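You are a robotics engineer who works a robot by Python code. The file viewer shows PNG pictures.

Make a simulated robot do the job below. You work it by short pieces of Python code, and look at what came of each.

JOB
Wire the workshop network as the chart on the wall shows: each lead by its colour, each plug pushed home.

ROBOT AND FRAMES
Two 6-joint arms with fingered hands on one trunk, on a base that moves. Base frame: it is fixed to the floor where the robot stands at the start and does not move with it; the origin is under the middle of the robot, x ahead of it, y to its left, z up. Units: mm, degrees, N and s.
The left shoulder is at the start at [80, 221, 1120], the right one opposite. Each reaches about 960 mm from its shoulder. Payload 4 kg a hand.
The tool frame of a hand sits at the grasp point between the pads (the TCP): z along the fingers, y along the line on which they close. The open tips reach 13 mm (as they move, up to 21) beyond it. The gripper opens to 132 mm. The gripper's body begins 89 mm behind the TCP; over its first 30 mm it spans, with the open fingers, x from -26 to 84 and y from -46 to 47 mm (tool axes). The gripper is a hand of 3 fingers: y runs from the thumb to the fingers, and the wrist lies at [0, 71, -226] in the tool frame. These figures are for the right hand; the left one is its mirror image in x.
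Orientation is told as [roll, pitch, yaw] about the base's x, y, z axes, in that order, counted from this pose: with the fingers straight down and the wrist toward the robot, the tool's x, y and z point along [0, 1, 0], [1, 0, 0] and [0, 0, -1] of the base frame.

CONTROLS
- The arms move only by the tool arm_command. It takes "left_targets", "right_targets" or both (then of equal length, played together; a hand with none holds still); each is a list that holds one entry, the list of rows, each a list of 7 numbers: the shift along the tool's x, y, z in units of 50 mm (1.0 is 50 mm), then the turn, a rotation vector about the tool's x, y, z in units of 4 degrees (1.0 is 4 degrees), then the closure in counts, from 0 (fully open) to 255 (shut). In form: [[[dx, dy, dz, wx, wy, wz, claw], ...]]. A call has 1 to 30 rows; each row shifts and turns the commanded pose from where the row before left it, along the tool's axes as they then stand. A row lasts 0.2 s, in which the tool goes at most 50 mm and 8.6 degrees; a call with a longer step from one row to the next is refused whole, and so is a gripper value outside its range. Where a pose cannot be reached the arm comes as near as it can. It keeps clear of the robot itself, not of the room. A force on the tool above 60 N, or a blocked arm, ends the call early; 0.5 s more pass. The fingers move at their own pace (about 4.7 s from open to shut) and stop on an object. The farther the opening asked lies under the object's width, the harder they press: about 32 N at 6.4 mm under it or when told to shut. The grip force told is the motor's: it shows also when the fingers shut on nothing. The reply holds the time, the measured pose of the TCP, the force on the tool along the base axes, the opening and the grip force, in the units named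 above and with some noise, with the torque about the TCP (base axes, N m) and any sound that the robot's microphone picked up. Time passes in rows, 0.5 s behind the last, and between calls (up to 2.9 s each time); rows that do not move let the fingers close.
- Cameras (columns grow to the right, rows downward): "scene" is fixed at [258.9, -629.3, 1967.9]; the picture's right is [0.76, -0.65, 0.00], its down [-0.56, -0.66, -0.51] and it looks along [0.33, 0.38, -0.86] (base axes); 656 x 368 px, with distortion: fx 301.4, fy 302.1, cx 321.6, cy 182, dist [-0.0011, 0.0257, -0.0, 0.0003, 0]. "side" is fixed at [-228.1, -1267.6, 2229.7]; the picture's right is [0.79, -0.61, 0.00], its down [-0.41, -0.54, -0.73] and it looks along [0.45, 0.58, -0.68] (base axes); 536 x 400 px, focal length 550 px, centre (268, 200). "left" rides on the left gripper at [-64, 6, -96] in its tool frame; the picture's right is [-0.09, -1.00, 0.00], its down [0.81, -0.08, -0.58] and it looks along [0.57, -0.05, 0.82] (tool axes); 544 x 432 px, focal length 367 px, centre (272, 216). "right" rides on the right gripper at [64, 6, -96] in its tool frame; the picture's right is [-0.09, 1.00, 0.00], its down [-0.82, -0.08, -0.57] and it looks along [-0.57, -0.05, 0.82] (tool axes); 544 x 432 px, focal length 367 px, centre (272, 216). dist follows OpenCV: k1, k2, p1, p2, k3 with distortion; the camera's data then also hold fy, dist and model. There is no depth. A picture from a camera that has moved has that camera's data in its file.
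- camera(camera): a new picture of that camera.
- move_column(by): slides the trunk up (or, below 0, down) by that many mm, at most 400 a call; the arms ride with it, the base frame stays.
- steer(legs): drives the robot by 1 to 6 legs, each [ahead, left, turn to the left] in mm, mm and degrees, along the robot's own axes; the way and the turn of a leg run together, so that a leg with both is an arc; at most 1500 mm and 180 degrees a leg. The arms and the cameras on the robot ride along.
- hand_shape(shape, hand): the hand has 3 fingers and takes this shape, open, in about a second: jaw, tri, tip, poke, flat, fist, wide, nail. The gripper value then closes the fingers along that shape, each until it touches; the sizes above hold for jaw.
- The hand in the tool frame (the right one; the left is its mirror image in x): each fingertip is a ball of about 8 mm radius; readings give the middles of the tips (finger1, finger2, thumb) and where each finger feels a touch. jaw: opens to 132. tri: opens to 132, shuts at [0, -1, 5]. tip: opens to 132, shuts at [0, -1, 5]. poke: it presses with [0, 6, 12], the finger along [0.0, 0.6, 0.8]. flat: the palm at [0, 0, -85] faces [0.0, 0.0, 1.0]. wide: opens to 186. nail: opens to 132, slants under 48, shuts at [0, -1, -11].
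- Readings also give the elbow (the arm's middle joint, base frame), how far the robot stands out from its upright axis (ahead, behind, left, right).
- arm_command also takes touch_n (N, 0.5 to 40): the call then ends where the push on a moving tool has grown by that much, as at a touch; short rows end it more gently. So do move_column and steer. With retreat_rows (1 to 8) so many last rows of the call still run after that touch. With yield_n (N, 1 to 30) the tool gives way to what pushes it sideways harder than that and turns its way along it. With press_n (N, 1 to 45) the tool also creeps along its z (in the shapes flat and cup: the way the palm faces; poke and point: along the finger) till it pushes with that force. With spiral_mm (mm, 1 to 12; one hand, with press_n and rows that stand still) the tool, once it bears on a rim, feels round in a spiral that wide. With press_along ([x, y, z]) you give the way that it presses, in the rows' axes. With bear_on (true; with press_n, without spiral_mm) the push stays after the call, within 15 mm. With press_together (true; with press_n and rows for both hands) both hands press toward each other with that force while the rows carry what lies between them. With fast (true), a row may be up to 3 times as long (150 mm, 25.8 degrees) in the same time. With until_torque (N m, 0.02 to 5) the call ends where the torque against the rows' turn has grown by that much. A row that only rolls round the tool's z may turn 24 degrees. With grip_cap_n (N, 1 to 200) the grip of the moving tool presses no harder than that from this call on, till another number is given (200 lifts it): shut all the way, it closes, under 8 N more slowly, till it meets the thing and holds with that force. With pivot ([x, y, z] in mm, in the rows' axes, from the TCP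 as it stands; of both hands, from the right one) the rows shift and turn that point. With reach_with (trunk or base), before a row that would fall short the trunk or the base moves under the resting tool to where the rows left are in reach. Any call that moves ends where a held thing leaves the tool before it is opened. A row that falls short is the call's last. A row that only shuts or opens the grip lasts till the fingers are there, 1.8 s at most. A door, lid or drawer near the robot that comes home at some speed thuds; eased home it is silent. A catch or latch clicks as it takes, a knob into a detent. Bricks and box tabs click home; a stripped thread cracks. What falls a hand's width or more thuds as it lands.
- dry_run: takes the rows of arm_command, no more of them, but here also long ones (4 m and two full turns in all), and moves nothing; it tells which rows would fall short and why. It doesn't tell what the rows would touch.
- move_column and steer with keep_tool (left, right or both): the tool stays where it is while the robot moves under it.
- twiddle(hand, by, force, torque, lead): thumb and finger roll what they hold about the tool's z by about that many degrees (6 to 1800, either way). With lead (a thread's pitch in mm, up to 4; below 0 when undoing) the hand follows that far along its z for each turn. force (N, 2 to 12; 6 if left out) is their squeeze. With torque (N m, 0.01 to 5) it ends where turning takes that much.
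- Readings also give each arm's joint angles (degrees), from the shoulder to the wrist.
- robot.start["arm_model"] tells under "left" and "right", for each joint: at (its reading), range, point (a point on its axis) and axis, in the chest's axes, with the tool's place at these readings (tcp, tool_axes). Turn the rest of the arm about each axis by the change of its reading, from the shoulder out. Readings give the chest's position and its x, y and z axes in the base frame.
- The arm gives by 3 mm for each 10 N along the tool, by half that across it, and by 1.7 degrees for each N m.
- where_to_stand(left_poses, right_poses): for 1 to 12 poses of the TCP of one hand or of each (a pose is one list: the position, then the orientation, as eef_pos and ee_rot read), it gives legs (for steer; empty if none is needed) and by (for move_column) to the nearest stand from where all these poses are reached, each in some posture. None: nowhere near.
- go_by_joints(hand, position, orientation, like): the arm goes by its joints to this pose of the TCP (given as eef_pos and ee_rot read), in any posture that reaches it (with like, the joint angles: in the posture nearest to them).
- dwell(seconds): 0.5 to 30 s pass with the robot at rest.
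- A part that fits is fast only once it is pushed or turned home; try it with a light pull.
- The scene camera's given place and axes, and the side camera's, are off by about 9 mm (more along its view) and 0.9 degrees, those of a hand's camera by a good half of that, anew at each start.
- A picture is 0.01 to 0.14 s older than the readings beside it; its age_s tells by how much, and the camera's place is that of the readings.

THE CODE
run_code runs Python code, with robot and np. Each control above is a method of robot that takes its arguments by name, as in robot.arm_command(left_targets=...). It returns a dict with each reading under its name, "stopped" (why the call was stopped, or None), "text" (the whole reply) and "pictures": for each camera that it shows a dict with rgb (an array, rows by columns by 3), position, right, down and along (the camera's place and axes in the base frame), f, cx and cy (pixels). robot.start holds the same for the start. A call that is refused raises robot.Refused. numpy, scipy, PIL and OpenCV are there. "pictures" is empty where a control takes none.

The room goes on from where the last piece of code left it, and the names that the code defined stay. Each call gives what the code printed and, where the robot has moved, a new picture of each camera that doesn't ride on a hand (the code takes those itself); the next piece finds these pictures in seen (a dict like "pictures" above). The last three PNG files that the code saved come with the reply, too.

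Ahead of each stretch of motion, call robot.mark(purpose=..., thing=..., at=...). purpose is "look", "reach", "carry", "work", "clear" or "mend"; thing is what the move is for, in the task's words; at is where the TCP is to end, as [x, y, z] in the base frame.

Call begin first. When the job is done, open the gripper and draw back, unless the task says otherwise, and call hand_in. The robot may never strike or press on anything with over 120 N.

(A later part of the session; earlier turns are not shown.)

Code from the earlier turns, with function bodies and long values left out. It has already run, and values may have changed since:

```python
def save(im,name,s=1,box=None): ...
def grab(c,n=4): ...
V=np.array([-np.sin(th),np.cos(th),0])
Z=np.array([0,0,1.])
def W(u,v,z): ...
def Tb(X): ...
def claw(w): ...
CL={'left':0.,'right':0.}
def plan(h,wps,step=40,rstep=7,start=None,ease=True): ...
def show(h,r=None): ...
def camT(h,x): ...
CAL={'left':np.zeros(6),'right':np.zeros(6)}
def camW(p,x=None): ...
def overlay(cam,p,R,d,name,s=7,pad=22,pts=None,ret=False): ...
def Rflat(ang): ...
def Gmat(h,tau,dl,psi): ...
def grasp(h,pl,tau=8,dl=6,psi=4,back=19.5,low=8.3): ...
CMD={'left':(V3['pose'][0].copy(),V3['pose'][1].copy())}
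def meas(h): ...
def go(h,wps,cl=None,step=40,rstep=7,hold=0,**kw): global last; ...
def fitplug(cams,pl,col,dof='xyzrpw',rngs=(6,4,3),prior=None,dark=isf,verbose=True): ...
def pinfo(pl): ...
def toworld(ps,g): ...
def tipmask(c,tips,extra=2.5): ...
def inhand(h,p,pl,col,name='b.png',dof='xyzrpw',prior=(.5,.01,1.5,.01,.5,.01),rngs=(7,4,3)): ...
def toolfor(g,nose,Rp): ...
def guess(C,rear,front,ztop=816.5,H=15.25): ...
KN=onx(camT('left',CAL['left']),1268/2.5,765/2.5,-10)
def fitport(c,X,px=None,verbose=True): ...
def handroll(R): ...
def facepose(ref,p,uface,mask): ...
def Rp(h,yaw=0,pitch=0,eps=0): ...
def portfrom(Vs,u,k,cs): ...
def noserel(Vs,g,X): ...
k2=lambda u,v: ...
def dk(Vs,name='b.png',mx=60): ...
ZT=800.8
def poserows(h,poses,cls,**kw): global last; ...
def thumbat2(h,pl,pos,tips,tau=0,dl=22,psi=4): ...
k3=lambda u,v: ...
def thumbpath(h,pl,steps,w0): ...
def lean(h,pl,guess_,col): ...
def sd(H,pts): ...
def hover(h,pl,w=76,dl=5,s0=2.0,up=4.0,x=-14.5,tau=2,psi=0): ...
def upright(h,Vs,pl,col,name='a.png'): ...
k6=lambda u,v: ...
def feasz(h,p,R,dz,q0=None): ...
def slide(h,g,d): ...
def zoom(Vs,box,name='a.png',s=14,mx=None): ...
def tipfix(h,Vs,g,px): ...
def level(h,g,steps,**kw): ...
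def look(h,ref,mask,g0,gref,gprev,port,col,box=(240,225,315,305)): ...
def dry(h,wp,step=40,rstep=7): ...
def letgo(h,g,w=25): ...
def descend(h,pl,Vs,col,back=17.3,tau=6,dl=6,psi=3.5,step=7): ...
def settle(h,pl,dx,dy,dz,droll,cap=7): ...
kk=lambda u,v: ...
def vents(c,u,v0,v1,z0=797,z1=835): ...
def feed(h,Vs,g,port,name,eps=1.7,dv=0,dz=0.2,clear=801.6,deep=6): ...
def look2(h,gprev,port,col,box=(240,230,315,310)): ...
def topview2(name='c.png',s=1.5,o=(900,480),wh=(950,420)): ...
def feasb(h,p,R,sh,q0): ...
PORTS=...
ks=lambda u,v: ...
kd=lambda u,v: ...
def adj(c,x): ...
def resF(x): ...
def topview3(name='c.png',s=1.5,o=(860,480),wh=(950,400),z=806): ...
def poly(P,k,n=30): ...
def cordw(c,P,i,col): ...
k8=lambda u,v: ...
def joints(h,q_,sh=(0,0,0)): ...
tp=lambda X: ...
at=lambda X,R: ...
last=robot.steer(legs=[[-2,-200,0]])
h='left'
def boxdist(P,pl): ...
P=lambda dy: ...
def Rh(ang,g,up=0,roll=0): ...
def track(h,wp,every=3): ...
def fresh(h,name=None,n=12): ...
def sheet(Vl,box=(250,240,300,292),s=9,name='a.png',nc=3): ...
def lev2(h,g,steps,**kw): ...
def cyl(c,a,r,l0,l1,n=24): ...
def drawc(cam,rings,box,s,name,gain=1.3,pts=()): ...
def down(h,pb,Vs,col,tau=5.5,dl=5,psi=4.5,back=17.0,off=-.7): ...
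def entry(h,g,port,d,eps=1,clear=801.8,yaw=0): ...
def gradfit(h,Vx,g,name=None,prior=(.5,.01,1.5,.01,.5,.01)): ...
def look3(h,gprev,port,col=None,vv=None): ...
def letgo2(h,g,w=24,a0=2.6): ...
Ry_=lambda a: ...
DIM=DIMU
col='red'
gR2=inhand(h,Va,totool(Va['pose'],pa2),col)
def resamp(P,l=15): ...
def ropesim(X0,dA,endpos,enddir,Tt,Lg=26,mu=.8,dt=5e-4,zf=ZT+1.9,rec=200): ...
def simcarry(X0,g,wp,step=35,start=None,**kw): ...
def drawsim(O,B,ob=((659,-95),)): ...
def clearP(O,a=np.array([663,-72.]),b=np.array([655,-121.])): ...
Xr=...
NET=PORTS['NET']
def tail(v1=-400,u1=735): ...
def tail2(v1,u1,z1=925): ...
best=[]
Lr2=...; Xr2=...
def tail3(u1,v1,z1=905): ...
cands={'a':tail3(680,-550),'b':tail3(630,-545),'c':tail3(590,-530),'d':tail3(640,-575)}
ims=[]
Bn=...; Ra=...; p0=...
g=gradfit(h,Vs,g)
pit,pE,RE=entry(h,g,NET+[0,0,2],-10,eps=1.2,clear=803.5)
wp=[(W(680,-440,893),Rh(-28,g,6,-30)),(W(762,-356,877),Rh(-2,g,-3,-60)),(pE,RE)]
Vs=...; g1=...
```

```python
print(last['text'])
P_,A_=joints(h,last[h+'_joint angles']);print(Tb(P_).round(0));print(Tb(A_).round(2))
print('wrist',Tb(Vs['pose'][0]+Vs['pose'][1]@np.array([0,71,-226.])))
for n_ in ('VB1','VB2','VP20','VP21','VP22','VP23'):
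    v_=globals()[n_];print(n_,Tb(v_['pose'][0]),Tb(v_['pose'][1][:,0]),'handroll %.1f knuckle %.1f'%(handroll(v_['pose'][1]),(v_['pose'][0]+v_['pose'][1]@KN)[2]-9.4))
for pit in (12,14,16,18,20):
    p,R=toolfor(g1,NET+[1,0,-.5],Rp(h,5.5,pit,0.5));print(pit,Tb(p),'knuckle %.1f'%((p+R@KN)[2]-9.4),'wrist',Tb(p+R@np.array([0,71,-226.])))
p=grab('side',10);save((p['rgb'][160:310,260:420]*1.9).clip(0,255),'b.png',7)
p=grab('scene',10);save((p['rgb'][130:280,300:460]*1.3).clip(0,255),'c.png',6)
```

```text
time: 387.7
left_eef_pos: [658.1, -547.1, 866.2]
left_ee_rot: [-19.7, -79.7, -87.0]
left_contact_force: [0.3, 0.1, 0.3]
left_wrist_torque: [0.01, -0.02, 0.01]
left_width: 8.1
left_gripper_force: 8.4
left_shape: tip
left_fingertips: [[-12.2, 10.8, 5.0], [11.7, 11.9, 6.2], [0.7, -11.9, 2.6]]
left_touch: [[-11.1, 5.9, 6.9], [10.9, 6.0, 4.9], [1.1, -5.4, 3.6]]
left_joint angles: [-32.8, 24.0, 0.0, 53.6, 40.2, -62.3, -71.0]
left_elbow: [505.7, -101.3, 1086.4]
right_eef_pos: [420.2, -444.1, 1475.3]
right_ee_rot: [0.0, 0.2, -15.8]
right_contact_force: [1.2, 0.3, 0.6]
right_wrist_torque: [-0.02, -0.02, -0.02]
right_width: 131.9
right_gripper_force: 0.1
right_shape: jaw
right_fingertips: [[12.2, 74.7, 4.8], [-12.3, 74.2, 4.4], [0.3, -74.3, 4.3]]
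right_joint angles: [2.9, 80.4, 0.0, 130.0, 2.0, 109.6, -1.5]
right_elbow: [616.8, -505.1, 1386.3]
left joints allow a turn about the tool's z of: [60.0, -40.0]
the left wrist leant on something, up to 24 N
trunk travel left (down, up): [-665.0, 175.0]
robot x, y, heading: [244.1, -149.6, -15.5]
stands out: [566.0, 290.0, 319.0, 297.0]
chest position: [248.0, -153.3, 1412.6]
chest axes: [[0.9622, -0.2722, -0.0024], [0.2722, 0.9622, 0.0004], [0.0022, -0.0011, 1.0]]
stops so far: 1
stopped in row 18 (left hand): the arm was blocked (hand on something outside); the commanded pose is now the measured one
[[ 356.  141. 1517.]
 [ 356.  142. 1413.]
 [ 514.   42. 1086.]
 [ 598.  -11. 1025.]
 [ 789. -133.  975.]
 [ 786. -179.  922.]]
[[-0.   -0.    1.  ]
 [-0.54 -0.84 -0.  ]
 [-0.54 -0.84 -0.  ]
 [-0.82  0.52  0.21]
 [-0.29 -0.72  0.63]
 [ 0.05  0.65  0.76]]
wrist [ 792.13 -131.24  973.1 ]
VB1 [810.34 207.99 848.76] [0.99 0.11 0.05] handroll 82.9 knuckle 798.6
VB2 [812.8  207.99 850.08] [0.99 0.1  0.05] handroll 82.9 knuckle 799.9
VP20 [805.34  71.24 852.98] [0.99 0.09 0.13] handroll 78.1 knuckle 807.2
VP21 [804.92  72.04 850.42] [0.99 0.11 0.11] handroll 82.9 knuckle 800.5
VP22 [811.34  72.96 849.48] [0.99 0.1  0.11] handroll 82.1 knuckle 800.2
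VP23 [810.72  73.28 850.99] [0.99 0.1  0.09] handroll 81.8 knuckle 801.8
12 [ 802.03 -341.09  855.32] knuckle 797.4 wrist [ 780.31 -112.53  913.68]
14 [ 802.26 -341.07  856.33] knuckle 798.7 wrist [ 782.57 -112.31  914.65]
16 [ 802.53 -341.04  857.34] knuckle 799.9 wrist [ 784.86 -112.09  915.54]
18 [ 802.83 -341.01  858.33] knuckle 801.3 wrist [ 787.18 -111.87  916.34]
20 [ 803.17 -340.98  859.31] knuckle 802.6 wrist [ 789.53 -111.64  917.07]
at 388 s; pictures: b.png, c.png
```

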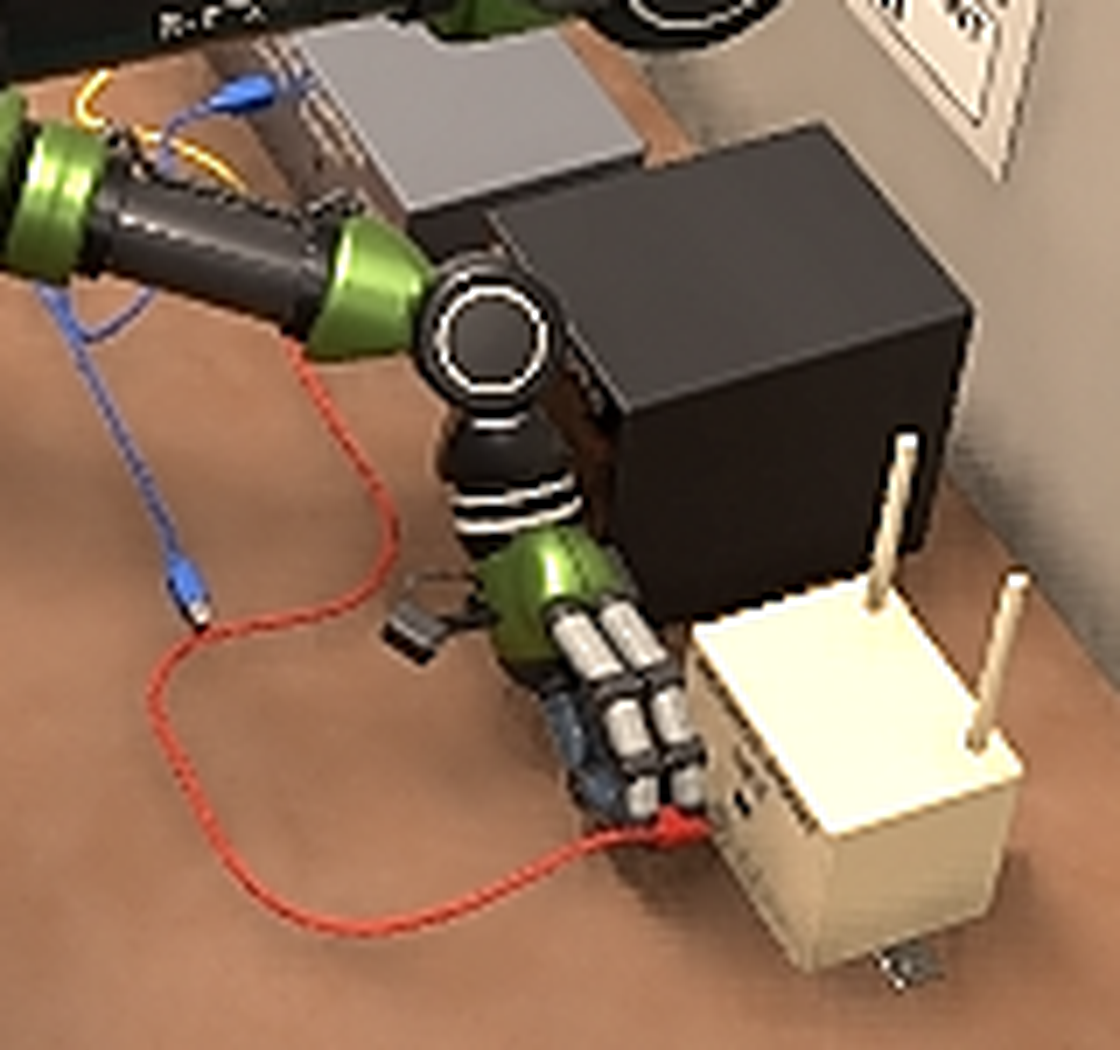

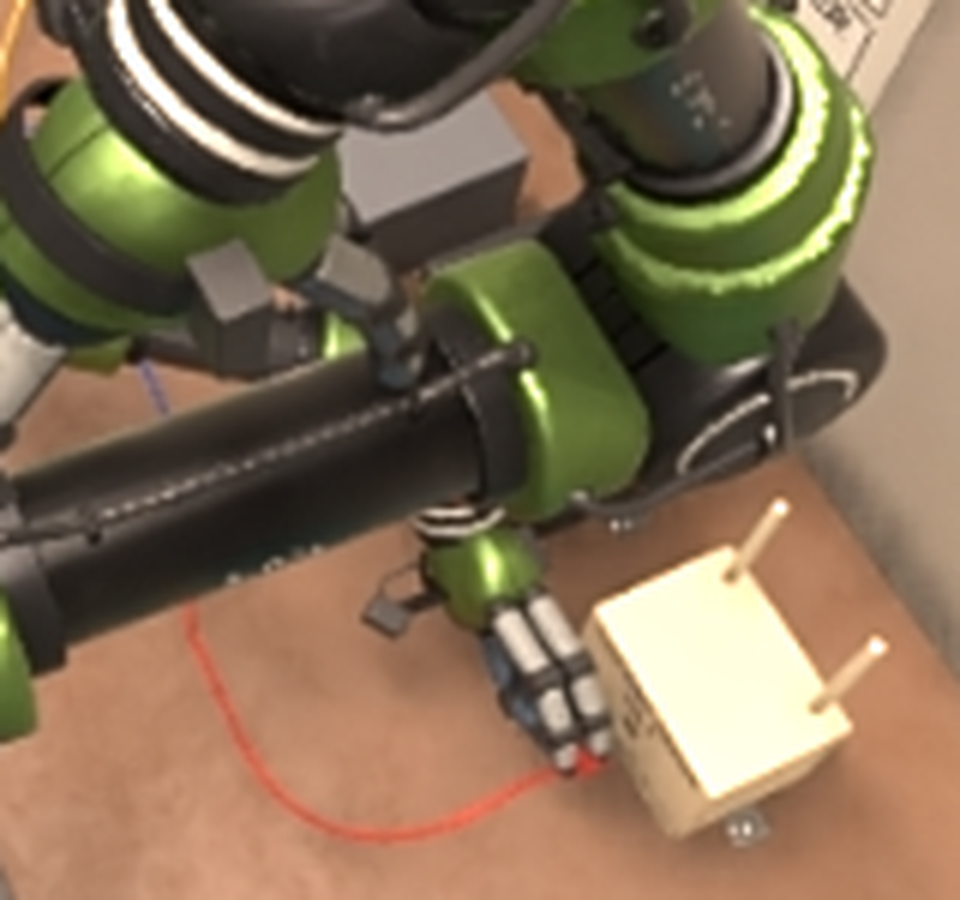

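```python
g=g1
pS,RS=toolfor(g,np.array([815,-331.5,ZT+7.6]),Rflat(0));print(Tb(pS))
wp=[(W(773,-343,868),Rh(3,g,-1,-72)),(W(771,-338,858),Rh(3,g,1,-42)),(pS+W(-2,-1,14),Rh(0,g,0,-7)),(pS+2.5*Z,RS)]
rows,PP,RR=plan(h,wp,30,7,start=CMD[h]);print([Tb(p+R@np.array([0,71,-226.])).round(0).tolist() for p,R in zip(PP,RR)])
if dry(h,wp,30):
    robot.mark(purpose='mend',thing='red plug, set down to grip it from above',at=pS.tolist())
    go(h,wp,step=30);print([l for l in last['text'].split('\n') if 'lean' in l])
    Vs=fresh(h,'a.png');g=inhand(h,Vs,g,col);g=gradfit(h,Vs,g)
```

```text
[ 785.24 -331.43  814.63]
[[792.0, -132.0, 974.0], [777.0, -134.0, 979.0], [754.0, -140.0, 989.0], [751.0, -151.0, 1005.0], [749.0, -168.0, 1025.0], [749.0, -191.0, 1045.0], [749.0, -216.0, 1061.0], [751.0, -241.0, 1071.0], [755.0, -267.0, 1077.0], [760.0, -294.0, 1078.0], [766.0, -322.0, 1075.0], [770.0, -350.0, 1067.0], [773.0, -374.0, 1056.0], [773.0, -387.0, 1047.0]]
13 left hand would fall short: row 12, 13 (row 12: the arm is stretched; short by 9.0 mm and 6.0 degrees; the last pose is in reach with the trunk moved by -150.0 mm; with reach_with the robot looks for a place from which the rows are in reach)
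left fingertips at the last pose, as now bent (base frame): [[646.0, -543.0, 813.0], [668.0, -553.0, 812.0], [666.0, -526.0, 813.0]]
at 388 s; pictures: scene, side
```

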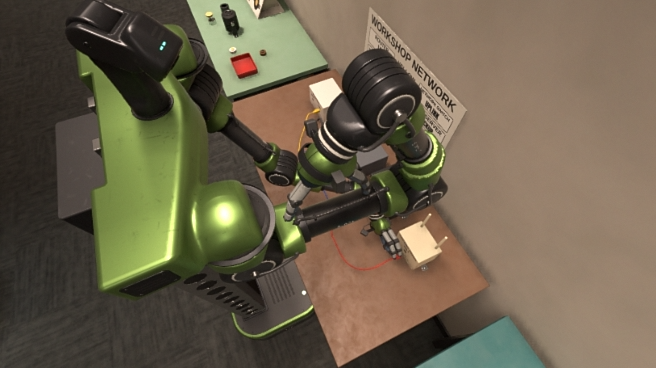

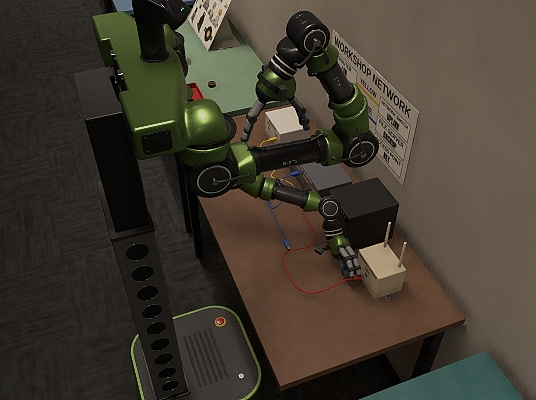

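```python
print(robot.start['arm_model']['left']['range'])
gF=(np.array([18.6,-2.8,8.2]),Gmat(h,4,-1.5,5).T)
poses={'set':(pS,RS),'push':(pS+W(0,-24,10),RS),'grab':toolfor(gF,np.array([815,-345,807]),Rflat(0)),'ins':toolfor(gF,NET+[13+8,0,0],Rflat(0)),
 'P2':grasp(h,(W(657,-108,808),Rflat(-99)),2,-1.5,6,17.5,8.3)[:2],'bk':toolfor(gF,PORTS['BACKUP']+[13+8,0,0],Rflat(0)),'bk0':toolfor(gF,PORTS['BACKUP']+[-15,0,5],Rflat(0))}
for dz,dv in ((-100,0),(-130,0),(-160,0),(0,80),(0,110),(0,140),(-50,60)):
    print(dz,dv)
    for k,(p,R) in poses.items(): print('   ',k,*feasz(h,p+dv*V,R,dz,[-55,30,0,70,-35,-85,-45]))
print(Tb(np.array(last['right_elbow'])),Tb(np.array(last['right_eef_pos'])),Tb(np.array(last['chest position'])))
```

```text
[[-107.0, 107.0], [-66.0, 124.0], [0.0, 0.0], [2.0, 147.0], [-164.0, 164.0], [-115.0, 115.0], [-172.0, 172.0]]
-100 0
    set [ -52.   61.    0.   16.  -26. -102.  -44.] 0.011
    push [ -53.   58.    0.   25.  -26. -108.  -46.] 0.066
    grab [ -54.   56.    0.   25.  -28. -108.  -42.] 0.057
    ins [ -52.   60.    0.   25.  -29. -110.  -46.] 0.077
    P2 [ -41.   -7.    0.  121.  -14.  -78. -156.] 0.0
    bk [ -40.   33.    0.   75.  -40. -115.  -71.] 0.15
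    bk0 [ -43.   29.    0.   83.  -41. -115.  -72.] 0.25
-130 0
    set [ -52.   57.    0.   28.  -27. -110.  -48.] 0.0
    push [-53.  71.   0.   2. -25. -98. -41.] 0.026
    grab [ -54.   67.    0.    7.  -27. -102.  -39.] 0.014
    ins [ -52.   70.    0.   10.  -29. -105.  -43.] 0.064
    P2 [ -41.   -5.    0.  125.  -14.  -83. -157.] 0.0
    bk [ -40.   34.    0.   78.  -42. -115.  -75.] 0.226
    bk0 [ -43.   30.    0.   86.  -43. -115.  -76.] 0.326
-160 0
    set [ -52.   55.    0.   37.  -29. -115.  -52.] 0.013
    push [ -53.   65.    0.   19.  -27. -109.  -47.] 0.0
    grab [ -54.   60.    0.   26.  -29. -112.  -45.] 0.0
    ins [ -52.   68.    0.   17.  -30. -110.  -47.] 0.015
    P2 [ -41.   -3.    0.  128.  -14.  -89. -158.] 0.0
    bk [ -40.   36.    0.   81.  -44. -115.  -78.] 0.297
    bk0 [ -43.   32.    0.   88.  -46. -115.  -80.] 0.398
0 80
    set [-47.  46.   0.  28. -28. -97. -47.] 0.0
    push [-49.  57.   0.   8. -27. -89. -42.] 0.012
    grab [-50.  52.   0.  15. -29. -93. -39.] 0.009
    ins [-47.  59.   0.   9. -30. -92. -41.] 0.01
    P2 [ -28.  -16.    0.  112.   -7.  -58. -165.] 0.0
    bk [ -33.   23.    0.   73.  -37. -109.  -69.] 0.0
    bk0 [ -35.   18.    0.   82.  -38. -113.  -70.] 0.0
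0 110
    set [ -45.   38.    0.   42.  -29. -102.  -52.] 0.0
    push [ -47.   42.    0.   36.  -28. -101.  -50.] 0.0
    grab [ -48.   41.    0.   36.  -30. -101.  -46.] 0.0
    ins [ -45.   45.    0.   36.  -32. -103.  -50.] 0.0
    P2 [ -22.  -18.    0.  114.   -3.  -57. -172.] 0.0
    bk [ -30.   20.    0.   77.  -38. -109.  -73.] 0.0
    bk0 [ -32.   15.    0.   85.  -39. -112.  -73.] 0.0
0 140
    set [ -43.   32.    0.   52.  -30. -104.  -56.] 0.0
    push [ -45.   36.    0.   47.  -30. -105.  -54.] 0.0
    grab [ -46.   34.    0.   48.  -32. -105.  -50.] 0.0
    ins [ -43.   39.    0.   48.  -33. -107.  -55.] 0.0
    P2 [ -16.  -20.    0.  115.    2.  -57. -172.] 0.134
    bk [ -27.   18.    0.   81.  -39. -108.  -76.] 0.0
    bk0 [ -29.   13.    0.   89.  -39. -111.  -76.] 0.0
-50 60
    set [ -49.   45.    0.   38.  -28. -106.  -50.] 0.0
    push [ -50.   52.    0.   27.  -27. -103.  -47.] 0.0
    grab [ -51.   49.    0.   29.  -29. -104.  -44.] 0.0
    ins [ -48.   55.    0.   25.  -30. -104.  -47.] 0.0
    P2 [ -31.  -14.    0.  119.   -9.  -67. -162.] 0.0
    bk [ -35.   25.    0.   78.  -39. -115.  -73.] 0.018
    bk0 [ -37.   21.    0.   86.  -40. -115.  -73.] 0.105
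[ 732.68 -314.24 1386.3 ] [ 526.87 -310.15 1475.3 ] [ 280.79  -78.51 1412.6 ]
at 388 s; pictures: none, as the robot has not moved
```

```python
wp=[(W(773,-343,868),Rh(3,g,-1,-72)),(W(768,-338,860),Rh(3,g,1,-35))]
if dry(h,wp,30):
    robot.mark(purpose='mend',thing='red plug, set down to grip it from above',at=pS.tolist())
    go(h,wp,step=30);print([l for l in last['text'].split('\n') if 'lean' in l])
    if not last['stopped']:
        last=robot.steer(legs=[[0,-62,-11]],keep_tool='left');print(last['text']);m=meas(h);print(Tb(m[0]-CMD[h][0]));CMD[h]=m;show(h)
        for k,(p,R) in poses.items(): print('   ',k,*feasz(h,p,R,0,[-45,30,0,70,-35,-85,-55]))
        Vs=fresh(h,'a.png');g=inhand(h,Vs,g,col);g=gradfit(h,Vs,g)
```

```text
8 every row is in reach
t 390.2 stop None | uvz [ 766.1  -339.15  858.9 ] ang -1.9 tilt 6.1 roll 38.5 F [-0.27 -0.5   0.1 ] w 8.1 g 8.4
   meas-cmd [-1.09 -0.74 -0.75] [-0.32 -0.07  0.01]
['the left wrist leant on something, up to 4 N']
time: 392.4
left_eef_pos: [642.5, -537.4, 859.6]
left_ee_rot: [7.4, -38.5, -112.9]
left_contact_force: [0.2, 0.2, 0.6]
left_wrist_torque: [0.0, 0.02, 0.05]
left_width: 8.1
left_gripper_force: 7.8
left_shape: tip
left_fingertips: [[-12.2, 10.8, 5.0], [11.7, 11.9, 6.2], [0.7, -11.9, 2.6]]
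left_touch: [[-10.3, 5.5, 7.2], [10.3, 5.9, 4.6], [0.9, -5.9, 4.3]]
left_joint angles: [-30.8, 14.2, 0.0, 85.7, -4.7, -96.1, -51.3]
left_elbow: [464.7, -155.4, 1056.7]
right_eef_pos: [339.9, -529.9, 1475.4]
right_ee_rot: [0.0, 0.1, -26.7]
right_contact_force: [0.3, -0.6, -0.7]
right_wrist_torque: [-0.01, 0.0, 0.0]
right_width: 131.9
right_gripper_force: 0.0
right_shape: jaw
right_fingertips: [[12.2, 74.7, 4.8], [-12.3, 74.2, 4.4], [0.3, -74.3, 4.3]]
right_joint angles: [2.9, 80.5, 0.0, 130.0, 2.0, 109.5, -1.5]
right_elbow: [520.1, -628.5, 1386.2]
trunk travel left (down, up): [-665.0, 175.0]
robot x, y, heading: [223.9, -210.5, -26.6]
stands out: [549.0, 290.0, 318.0, 297.0]
chest position: [226.3, -211.5, 1412.0]
chest axes: [[0.8933, -0.4495, -0.0027], [0.4495, 0.8933, 0.0005], [0.0022, -0.0016, 1.0]]
stops so far: 1
[-0.28  0.49 -0.42]
t 392.4 stop None | uvz [ 766.33 -338.15  859.6 ] ang -2.2 tilt 5.8 roll 38.5 F [0.14 0.25 0.6 ] w 8.1 g 7.8
    set [ -39.   37.    0.   44.  -27. -105.  -48.] 0.0
    push [ -40.   42.    0.   37.  -27. -103.  -46.] 0.0
    grab [ -41.   41.    0.   37.  -29. -104.  -42.] 0.0
    ins [ -39.   44.    0.   38.  -30. -106.  -47.] 0.0
    P2 [ -21.  -21.    0.  116.  -10.  -58. -160.] 0.0
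    bk [ -24.   18.    0.   81.  -38. -113.  -69.] 0.0
    bk0 [ -27.   13.    0.   88.  -38. -115.  -69.] 0.026
pose-cmd [ 1.39  0.64 -0.02] spread [0. 0. 0.]
fit xyzrpw [ 2.34  0.2   2.46  1.78 -1.37 -0.65] res 0.10 [83]
in hand: front [18.86 -2.8   9.26] psi,tau,delta [ 7.49  2.86 -5.32] 
tips in plug frame [[-32.7, 9.0, -3.9], [-9.2, 13.3, -4.0], [-17.0, -12.0, -4.9]]
crop 226 120 7
grad: front [19.1  -2.8   9.83] psi,tau,delta [ 7.1   4.97 -5.02] res 0.13 75
plug front [ 788.92 -341.56  852.14] ang 1.1 pitch -2.2 roll 33.5
at 392 s; pictures: scene, side, a.png, b.png
```

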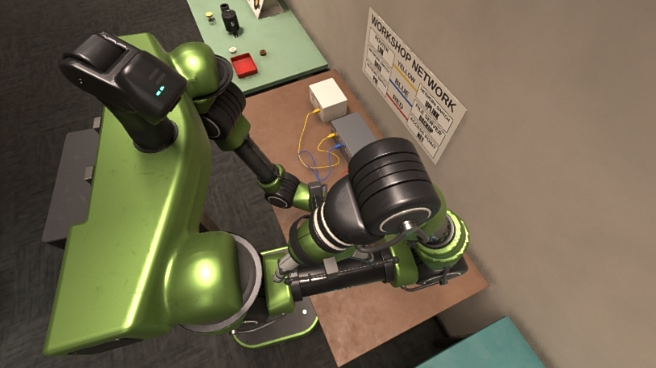

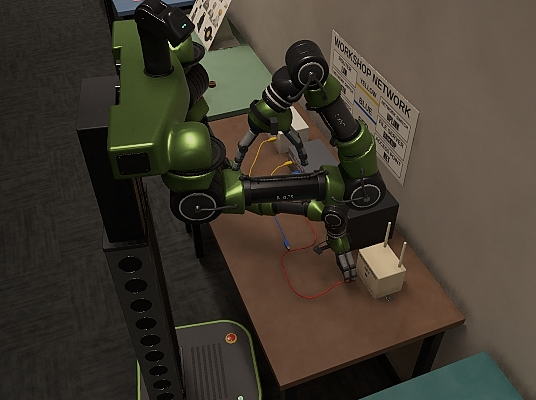

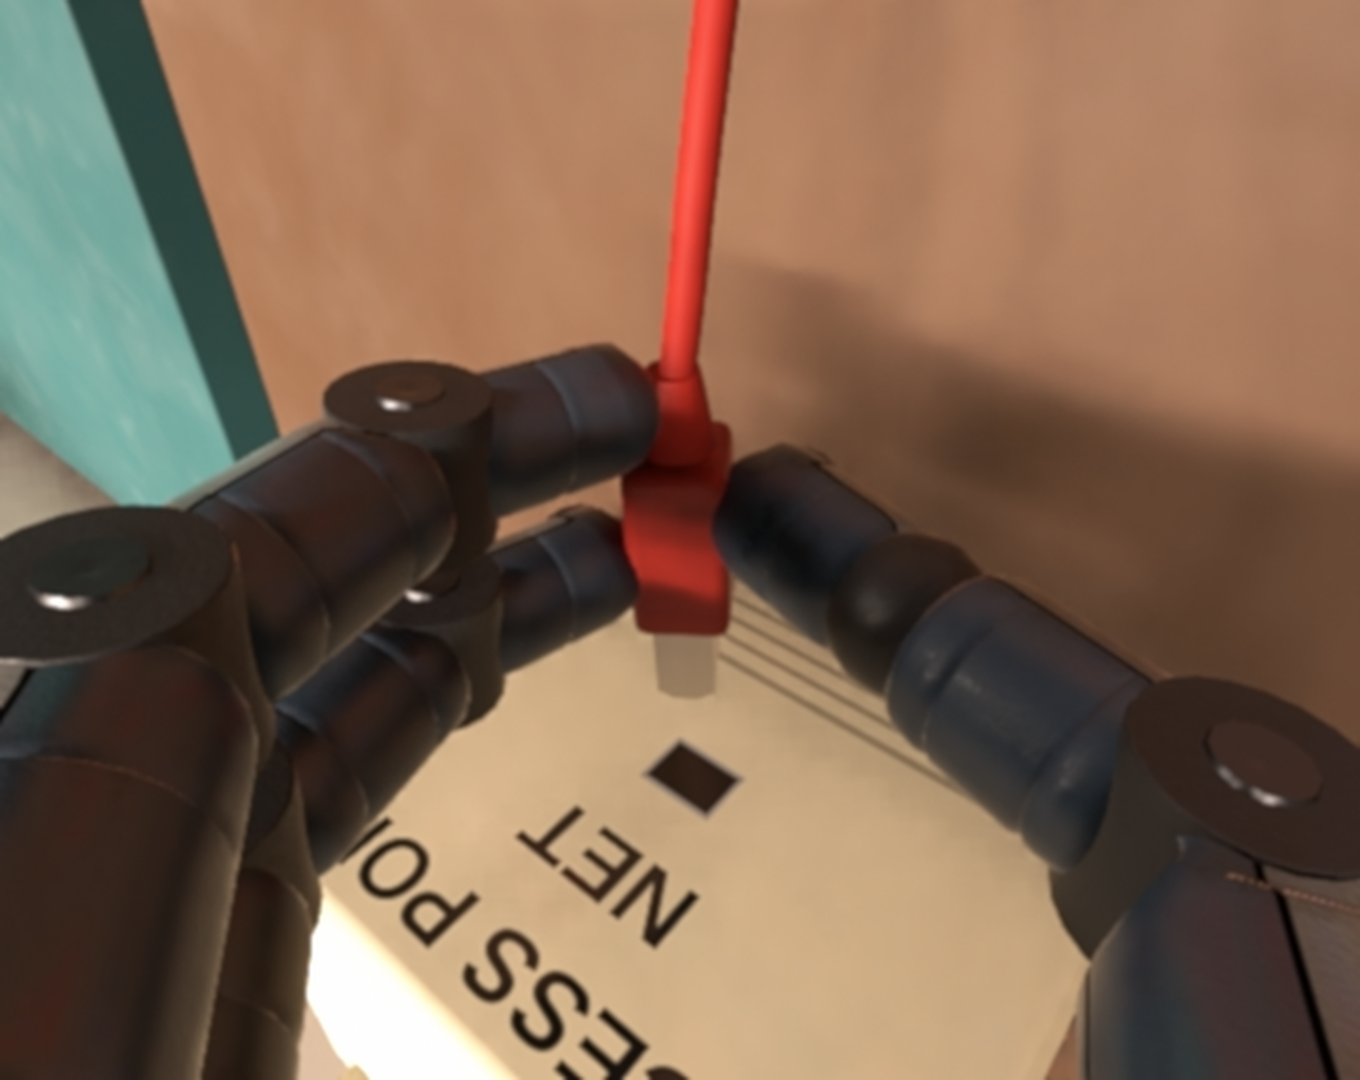

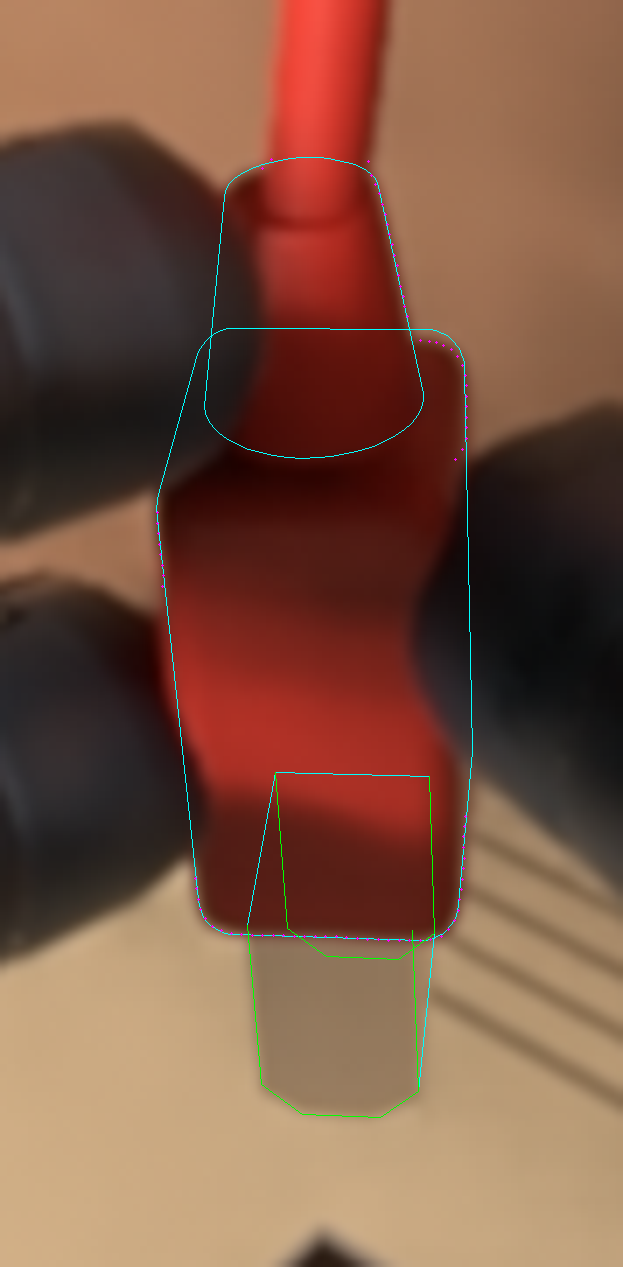

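```python
g=(np.array([17.9,-2.7,8.1]),Gmat(h,3,-4.0,7.1).T)
pS,RS=toolfor(g,np.array([810,-331.5,ZT+7.6]),Rflat(0));print(Tb(pS))
wp=[(pS+W(-3,-1,18),Rh(0,g,0,-8)),(pS+4*Z,RS)]
if dry(h,wp,20):
    go(h,wp,step=20)
    poserows(h,[(pS+z*Z,RS) for z in (2.6,1.5,.6,-.2,-1,-1.8,-2.6)],255,touch_n=3,grip_cap_n=4);print(last.get(h+'_touch'))
    Vs=fresh(h,'a.png');gg=inhand(h,Vs,g,col);pinfo(toworld(Vs['pose'],gg))
```

```text
[ 778.67 -331.35  815.72]
6 every row is in reach
t 394.2 stop None | uvz [ 777.41 -332.56  819.2 ] ang -7.3 tilt 3.0 roll 4.0 F [ 0.04  0.22 -0.9 ] w 8.2 g 8.2
   meas-cmd [-0.18 -0.38 -0.41] [ 0.02 -0.09 -0.09]
t 396.0 stop stopped in row 6 (left hand): the force on the tool changed by as much as was asked; the commanded pose now lies on the row's line, as far along as the tool got | uvz [ 779.7  -333.25  817.9 ] ang -7.3 tilt 3.1 roll 3.9 F [-0.82 -0.03  0.6 ] w 8.0 g 4.3
   meas-cmd [ 1.08 -1.24  3.93]
[[-11.5, 5.6, 7.2], [11.3, 5.6, 6.1], [1.4, -6.2, 4.4]]
pose-cmd [ 0.06  0.66 -0.85] spread [0. 0. 0.]
fit xyzrpw [-0.16 -0.16  0.04  1.68 -2.57 -1.19] res 0.12 [81]
in hand: front [17.63 -3.15  8.68] psi,tau,delta [ 8.18  5.78 -5.33] 
tips in plug frame [[-31.4, 10.3, -2.3], [-8.3, 13.7, -3.2], [-16.1, -12.8, -2.2]]
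crop 226 119 7
plug front [ 798.08 -331.66  808.32] ang 1.2 pitch -2.4 roll -1.8
at 396 s; pictures: scene, side, a.png, b.png
```

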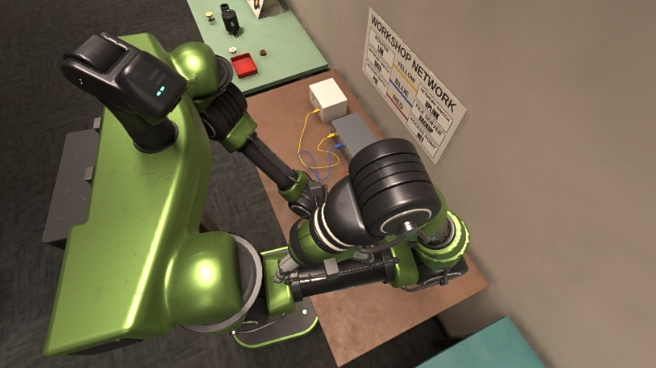

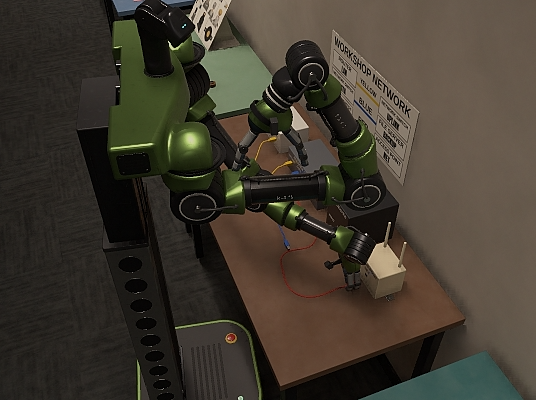

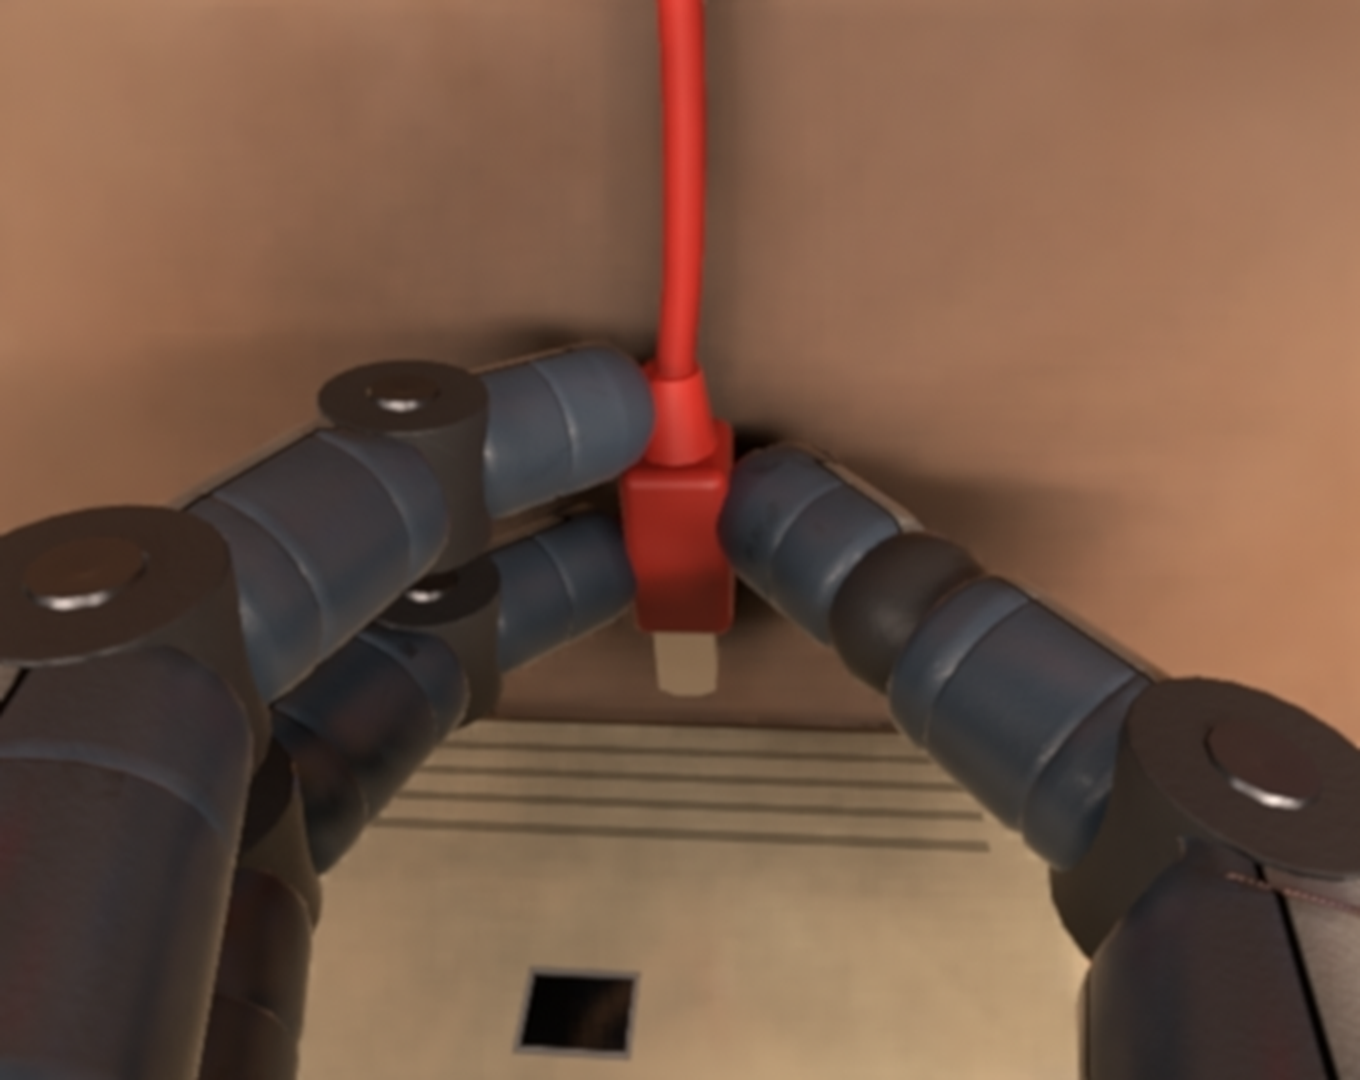

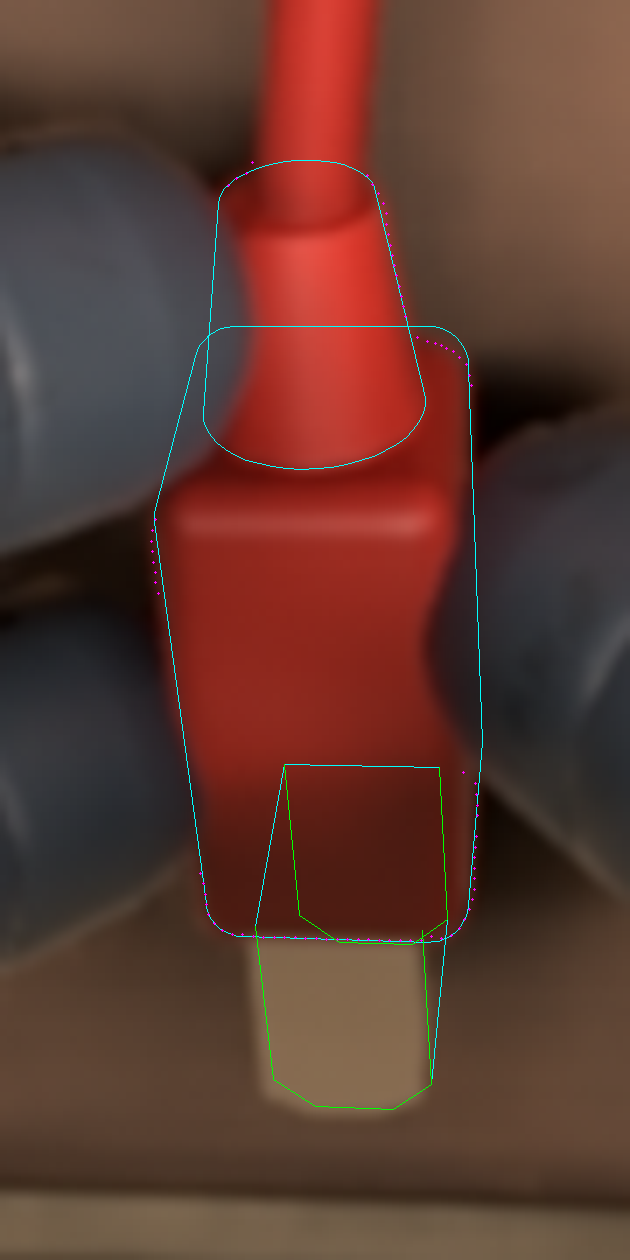

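```python
p0,Ra=CMD[h]
robot.mark(purpose='work',thing='tip the red plug flat',at=(p0+W(1,-23,10)).tolist())
D=[(0,0,0),(0.5,0,2),(1.5,-2.3,5.4),(2,-6.3,6.4),(2,-9,7.8),(2,-12,9.1),(2,-15,9.9),(2,-18.5,10.2),(2,-22.5,10)]
poserows(h,[(p0+W(*d),Ra) for d in D],claw(23));print(last.get(h+'_touch'))
Vs=fresh(h,'a.png')
```

```text
t 399.0 stop None | uvz [ 780.07 -354.37  826.9 ] ang -7.3 tilt 3.1 roll 3.9 F [0.64 0.29 0.3 ] w 22.6 g 0.0
   meas-cmd [-1.05  1.07 -0.12]
None
pose-cmd [-0.41  1.43 -0.08] spread [0. 0. 0.]
at 399 s; pictures: scene, side, a.png
```

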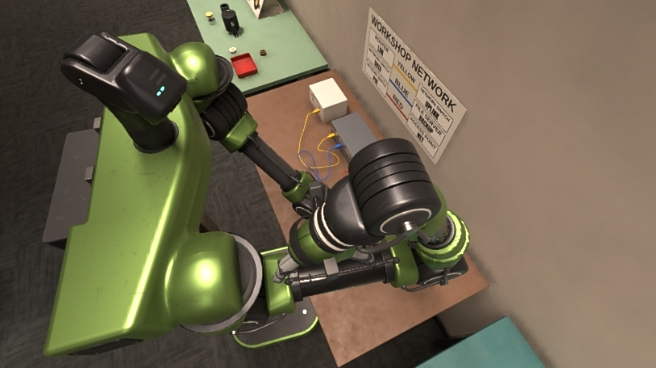

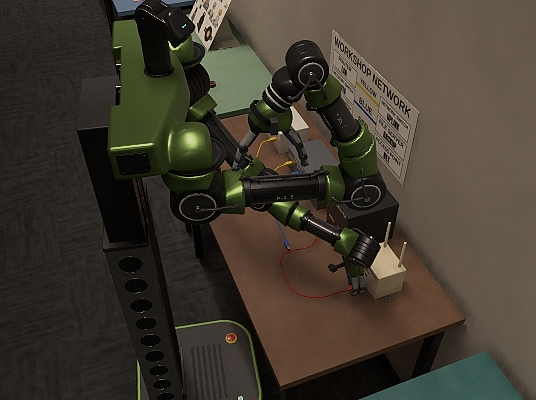

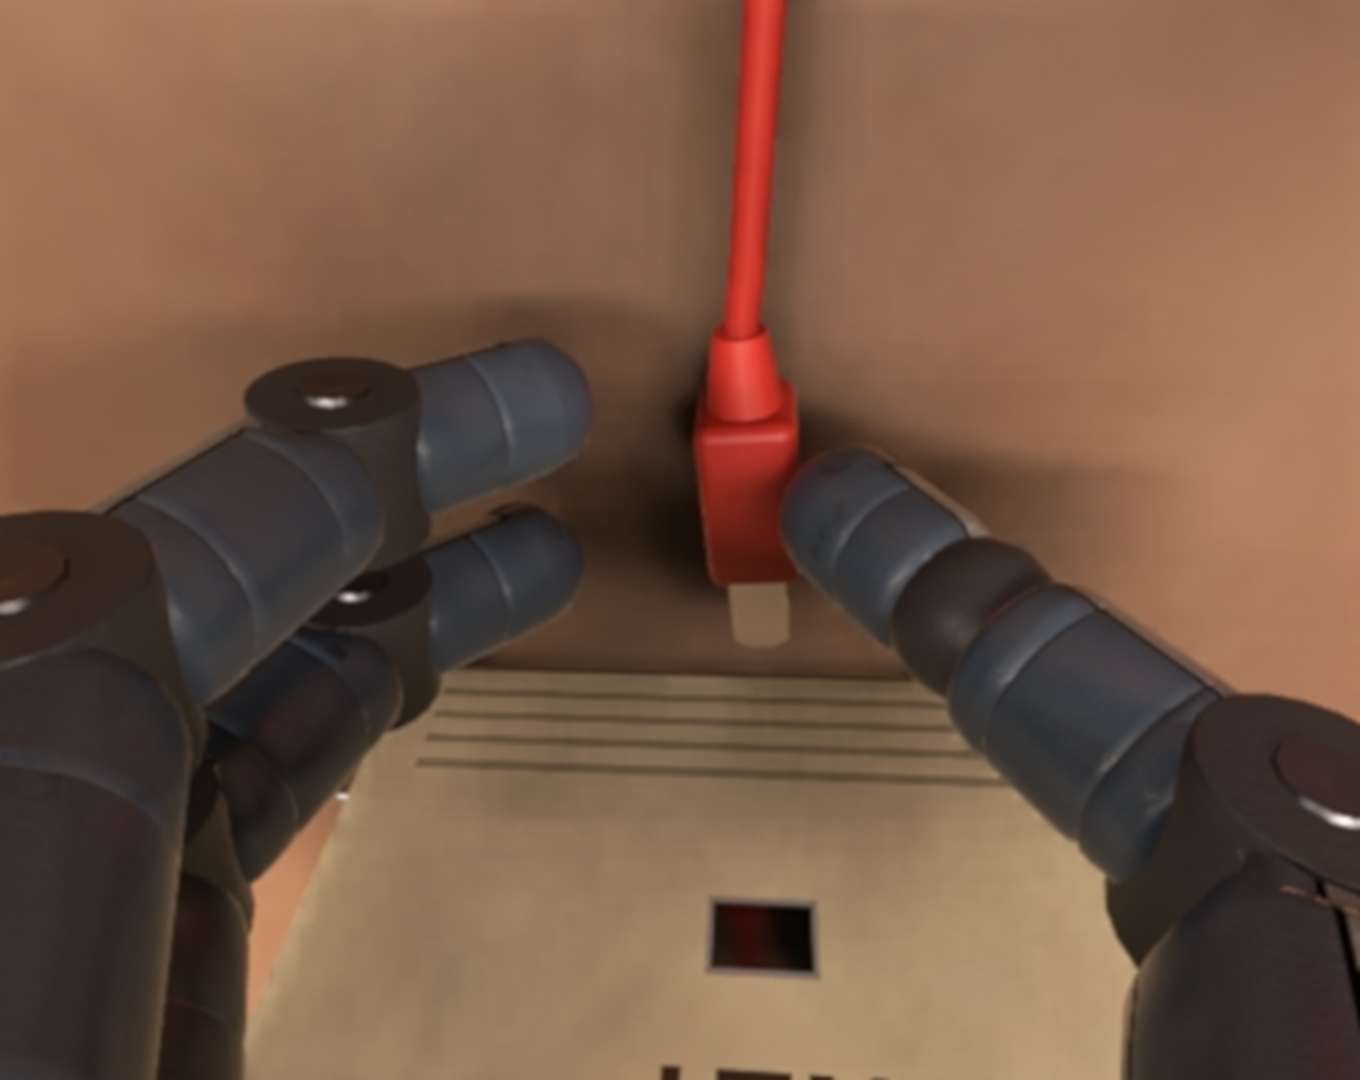

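```python
C=camW(Vs);pa,pb=upright(h,Vs,guess(C,(746,436),(755,582)),col,'c.png')
TH=np.array([0,-21.2,3.9])
def thumbin(Vs,pl,TH=TH): return (Vs['pose'][0]+Vs['pose'][1]@TH-pl[0])@pl[1]
print(thumbin(Vs,pa),thumbin(Vs,pb),Vs['tips']);print(fitport(C,NET,px=(763,938)),vents(C,830.6,-360,-330))
```

```text
guess len 23.5 ang 3.0
fit xyzw [0.33 0.46 0.32 0.16] res 0.27 [127]
plug front [ 800.15 -344.89  808.55] ang 2.8 pitch 0.0 roll 0.0
[[-34.0, 24.8, -14.5], [-11.0, 29.8, -15.2], [-15.3, -12.9, -14.1]]
fit xyw [ 0.11  0.02 -0.02] res 0.28 [123]
plug front [ 800.26 -344.9   808.4 ] ang 2.9 pitch 0.0 roll 0.0
[[-34.1, 24.8, -14.6], [-11.1, 29.8, -15.4], [-15.4, -12.9, -14.2]]
crop 255 104 7
[-15.29 -12.69 -13.09] [-15.4  -12.71 -13.24] [[-11.8, 19.0, 4.6], [11.7, 19.9, 5.2], [0.0, -21.3, 2.9]]
port [ 830.6  -342.93  850.29] size [np.float64(12.66), np.float64(8.71)]
[ 830.6  -342.93  850.29] [802.8 808.9 813.9 818.9 824.1]
at 399 s; pictures: c.png
```

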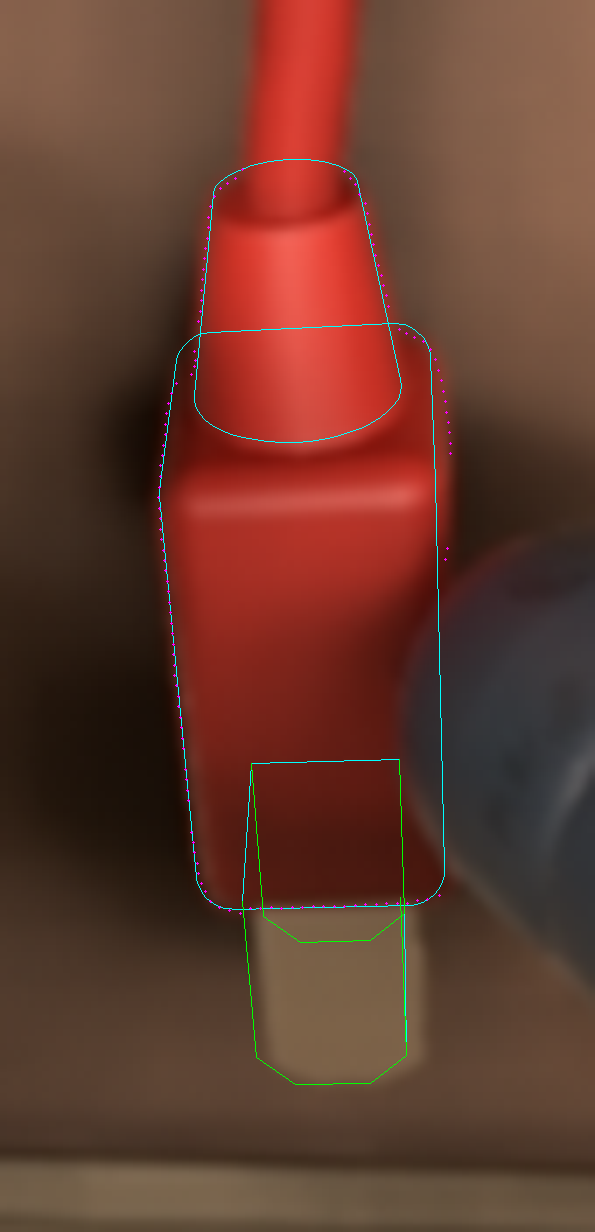

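```python
pr,E=fitplug([C],pb,col,'xyzrw',dark=tipmask(camT(h,CAL[h]),Vs['tips']));pinfo(pr)
p0,Ra=CMD[h];Ax=pb[1]
D=[(0.5,0,-4),(1.5,4,-6.8),(2.3,11,-6.8),(2.3,15.3,-6.0),(2.3,15.3,-4.5),(2.3,15.3,-3.6),(2.3,15.3,-2.8)]
poserows(h,[(p0+Ax@np.array(d),Ra) for d in D],CL[h]);print(last.get(h+'_touch'))
Vs=fresh(h,'a.png');C=camW(Vs)
pr,E=fitplug([C],pb,col,'xyw',dark=tipmask(camT(h,CAL[h]),Vs['tips']));pinfo(pr);print(thumbin(Vs,pr));overlay(C,*pr,DIM,'c.png',pts=E[0])
```

```text
fit xyzrw [ 0.22 -0.24  0.26  3.4  -0.63] res 0.29 [127]
plug front [ 800.46 -344.51  808.15] ang 3.5 pitch 0.0 roll -3.4
t 401.0 stop None | uvz [ 784.56 -371.4   830.8 ] ang -7.1 tilt 3.1 roll 3.8 F [1.21 0.87 4.2 ] w 22.7 g 0.1
   meas-cmd [-0.15  0.04  1.62]
[None, None, [-4.8, -21.7, 15.4]]
pose-cmd [-0.05  1.22  2.29] spread [0. 0. 0.]
fit xyw [ 0.29 -0.25 -1.11] res 0.54 [91]
plug front [ 800.52 -344.38  808.4 ] ang 4.0 pitch 0.0 roll 0.0
[-13.13   3.06 -18.46]
crop 303 88 7
at 401 s; pictures: scene, side, a.png, c.png
```

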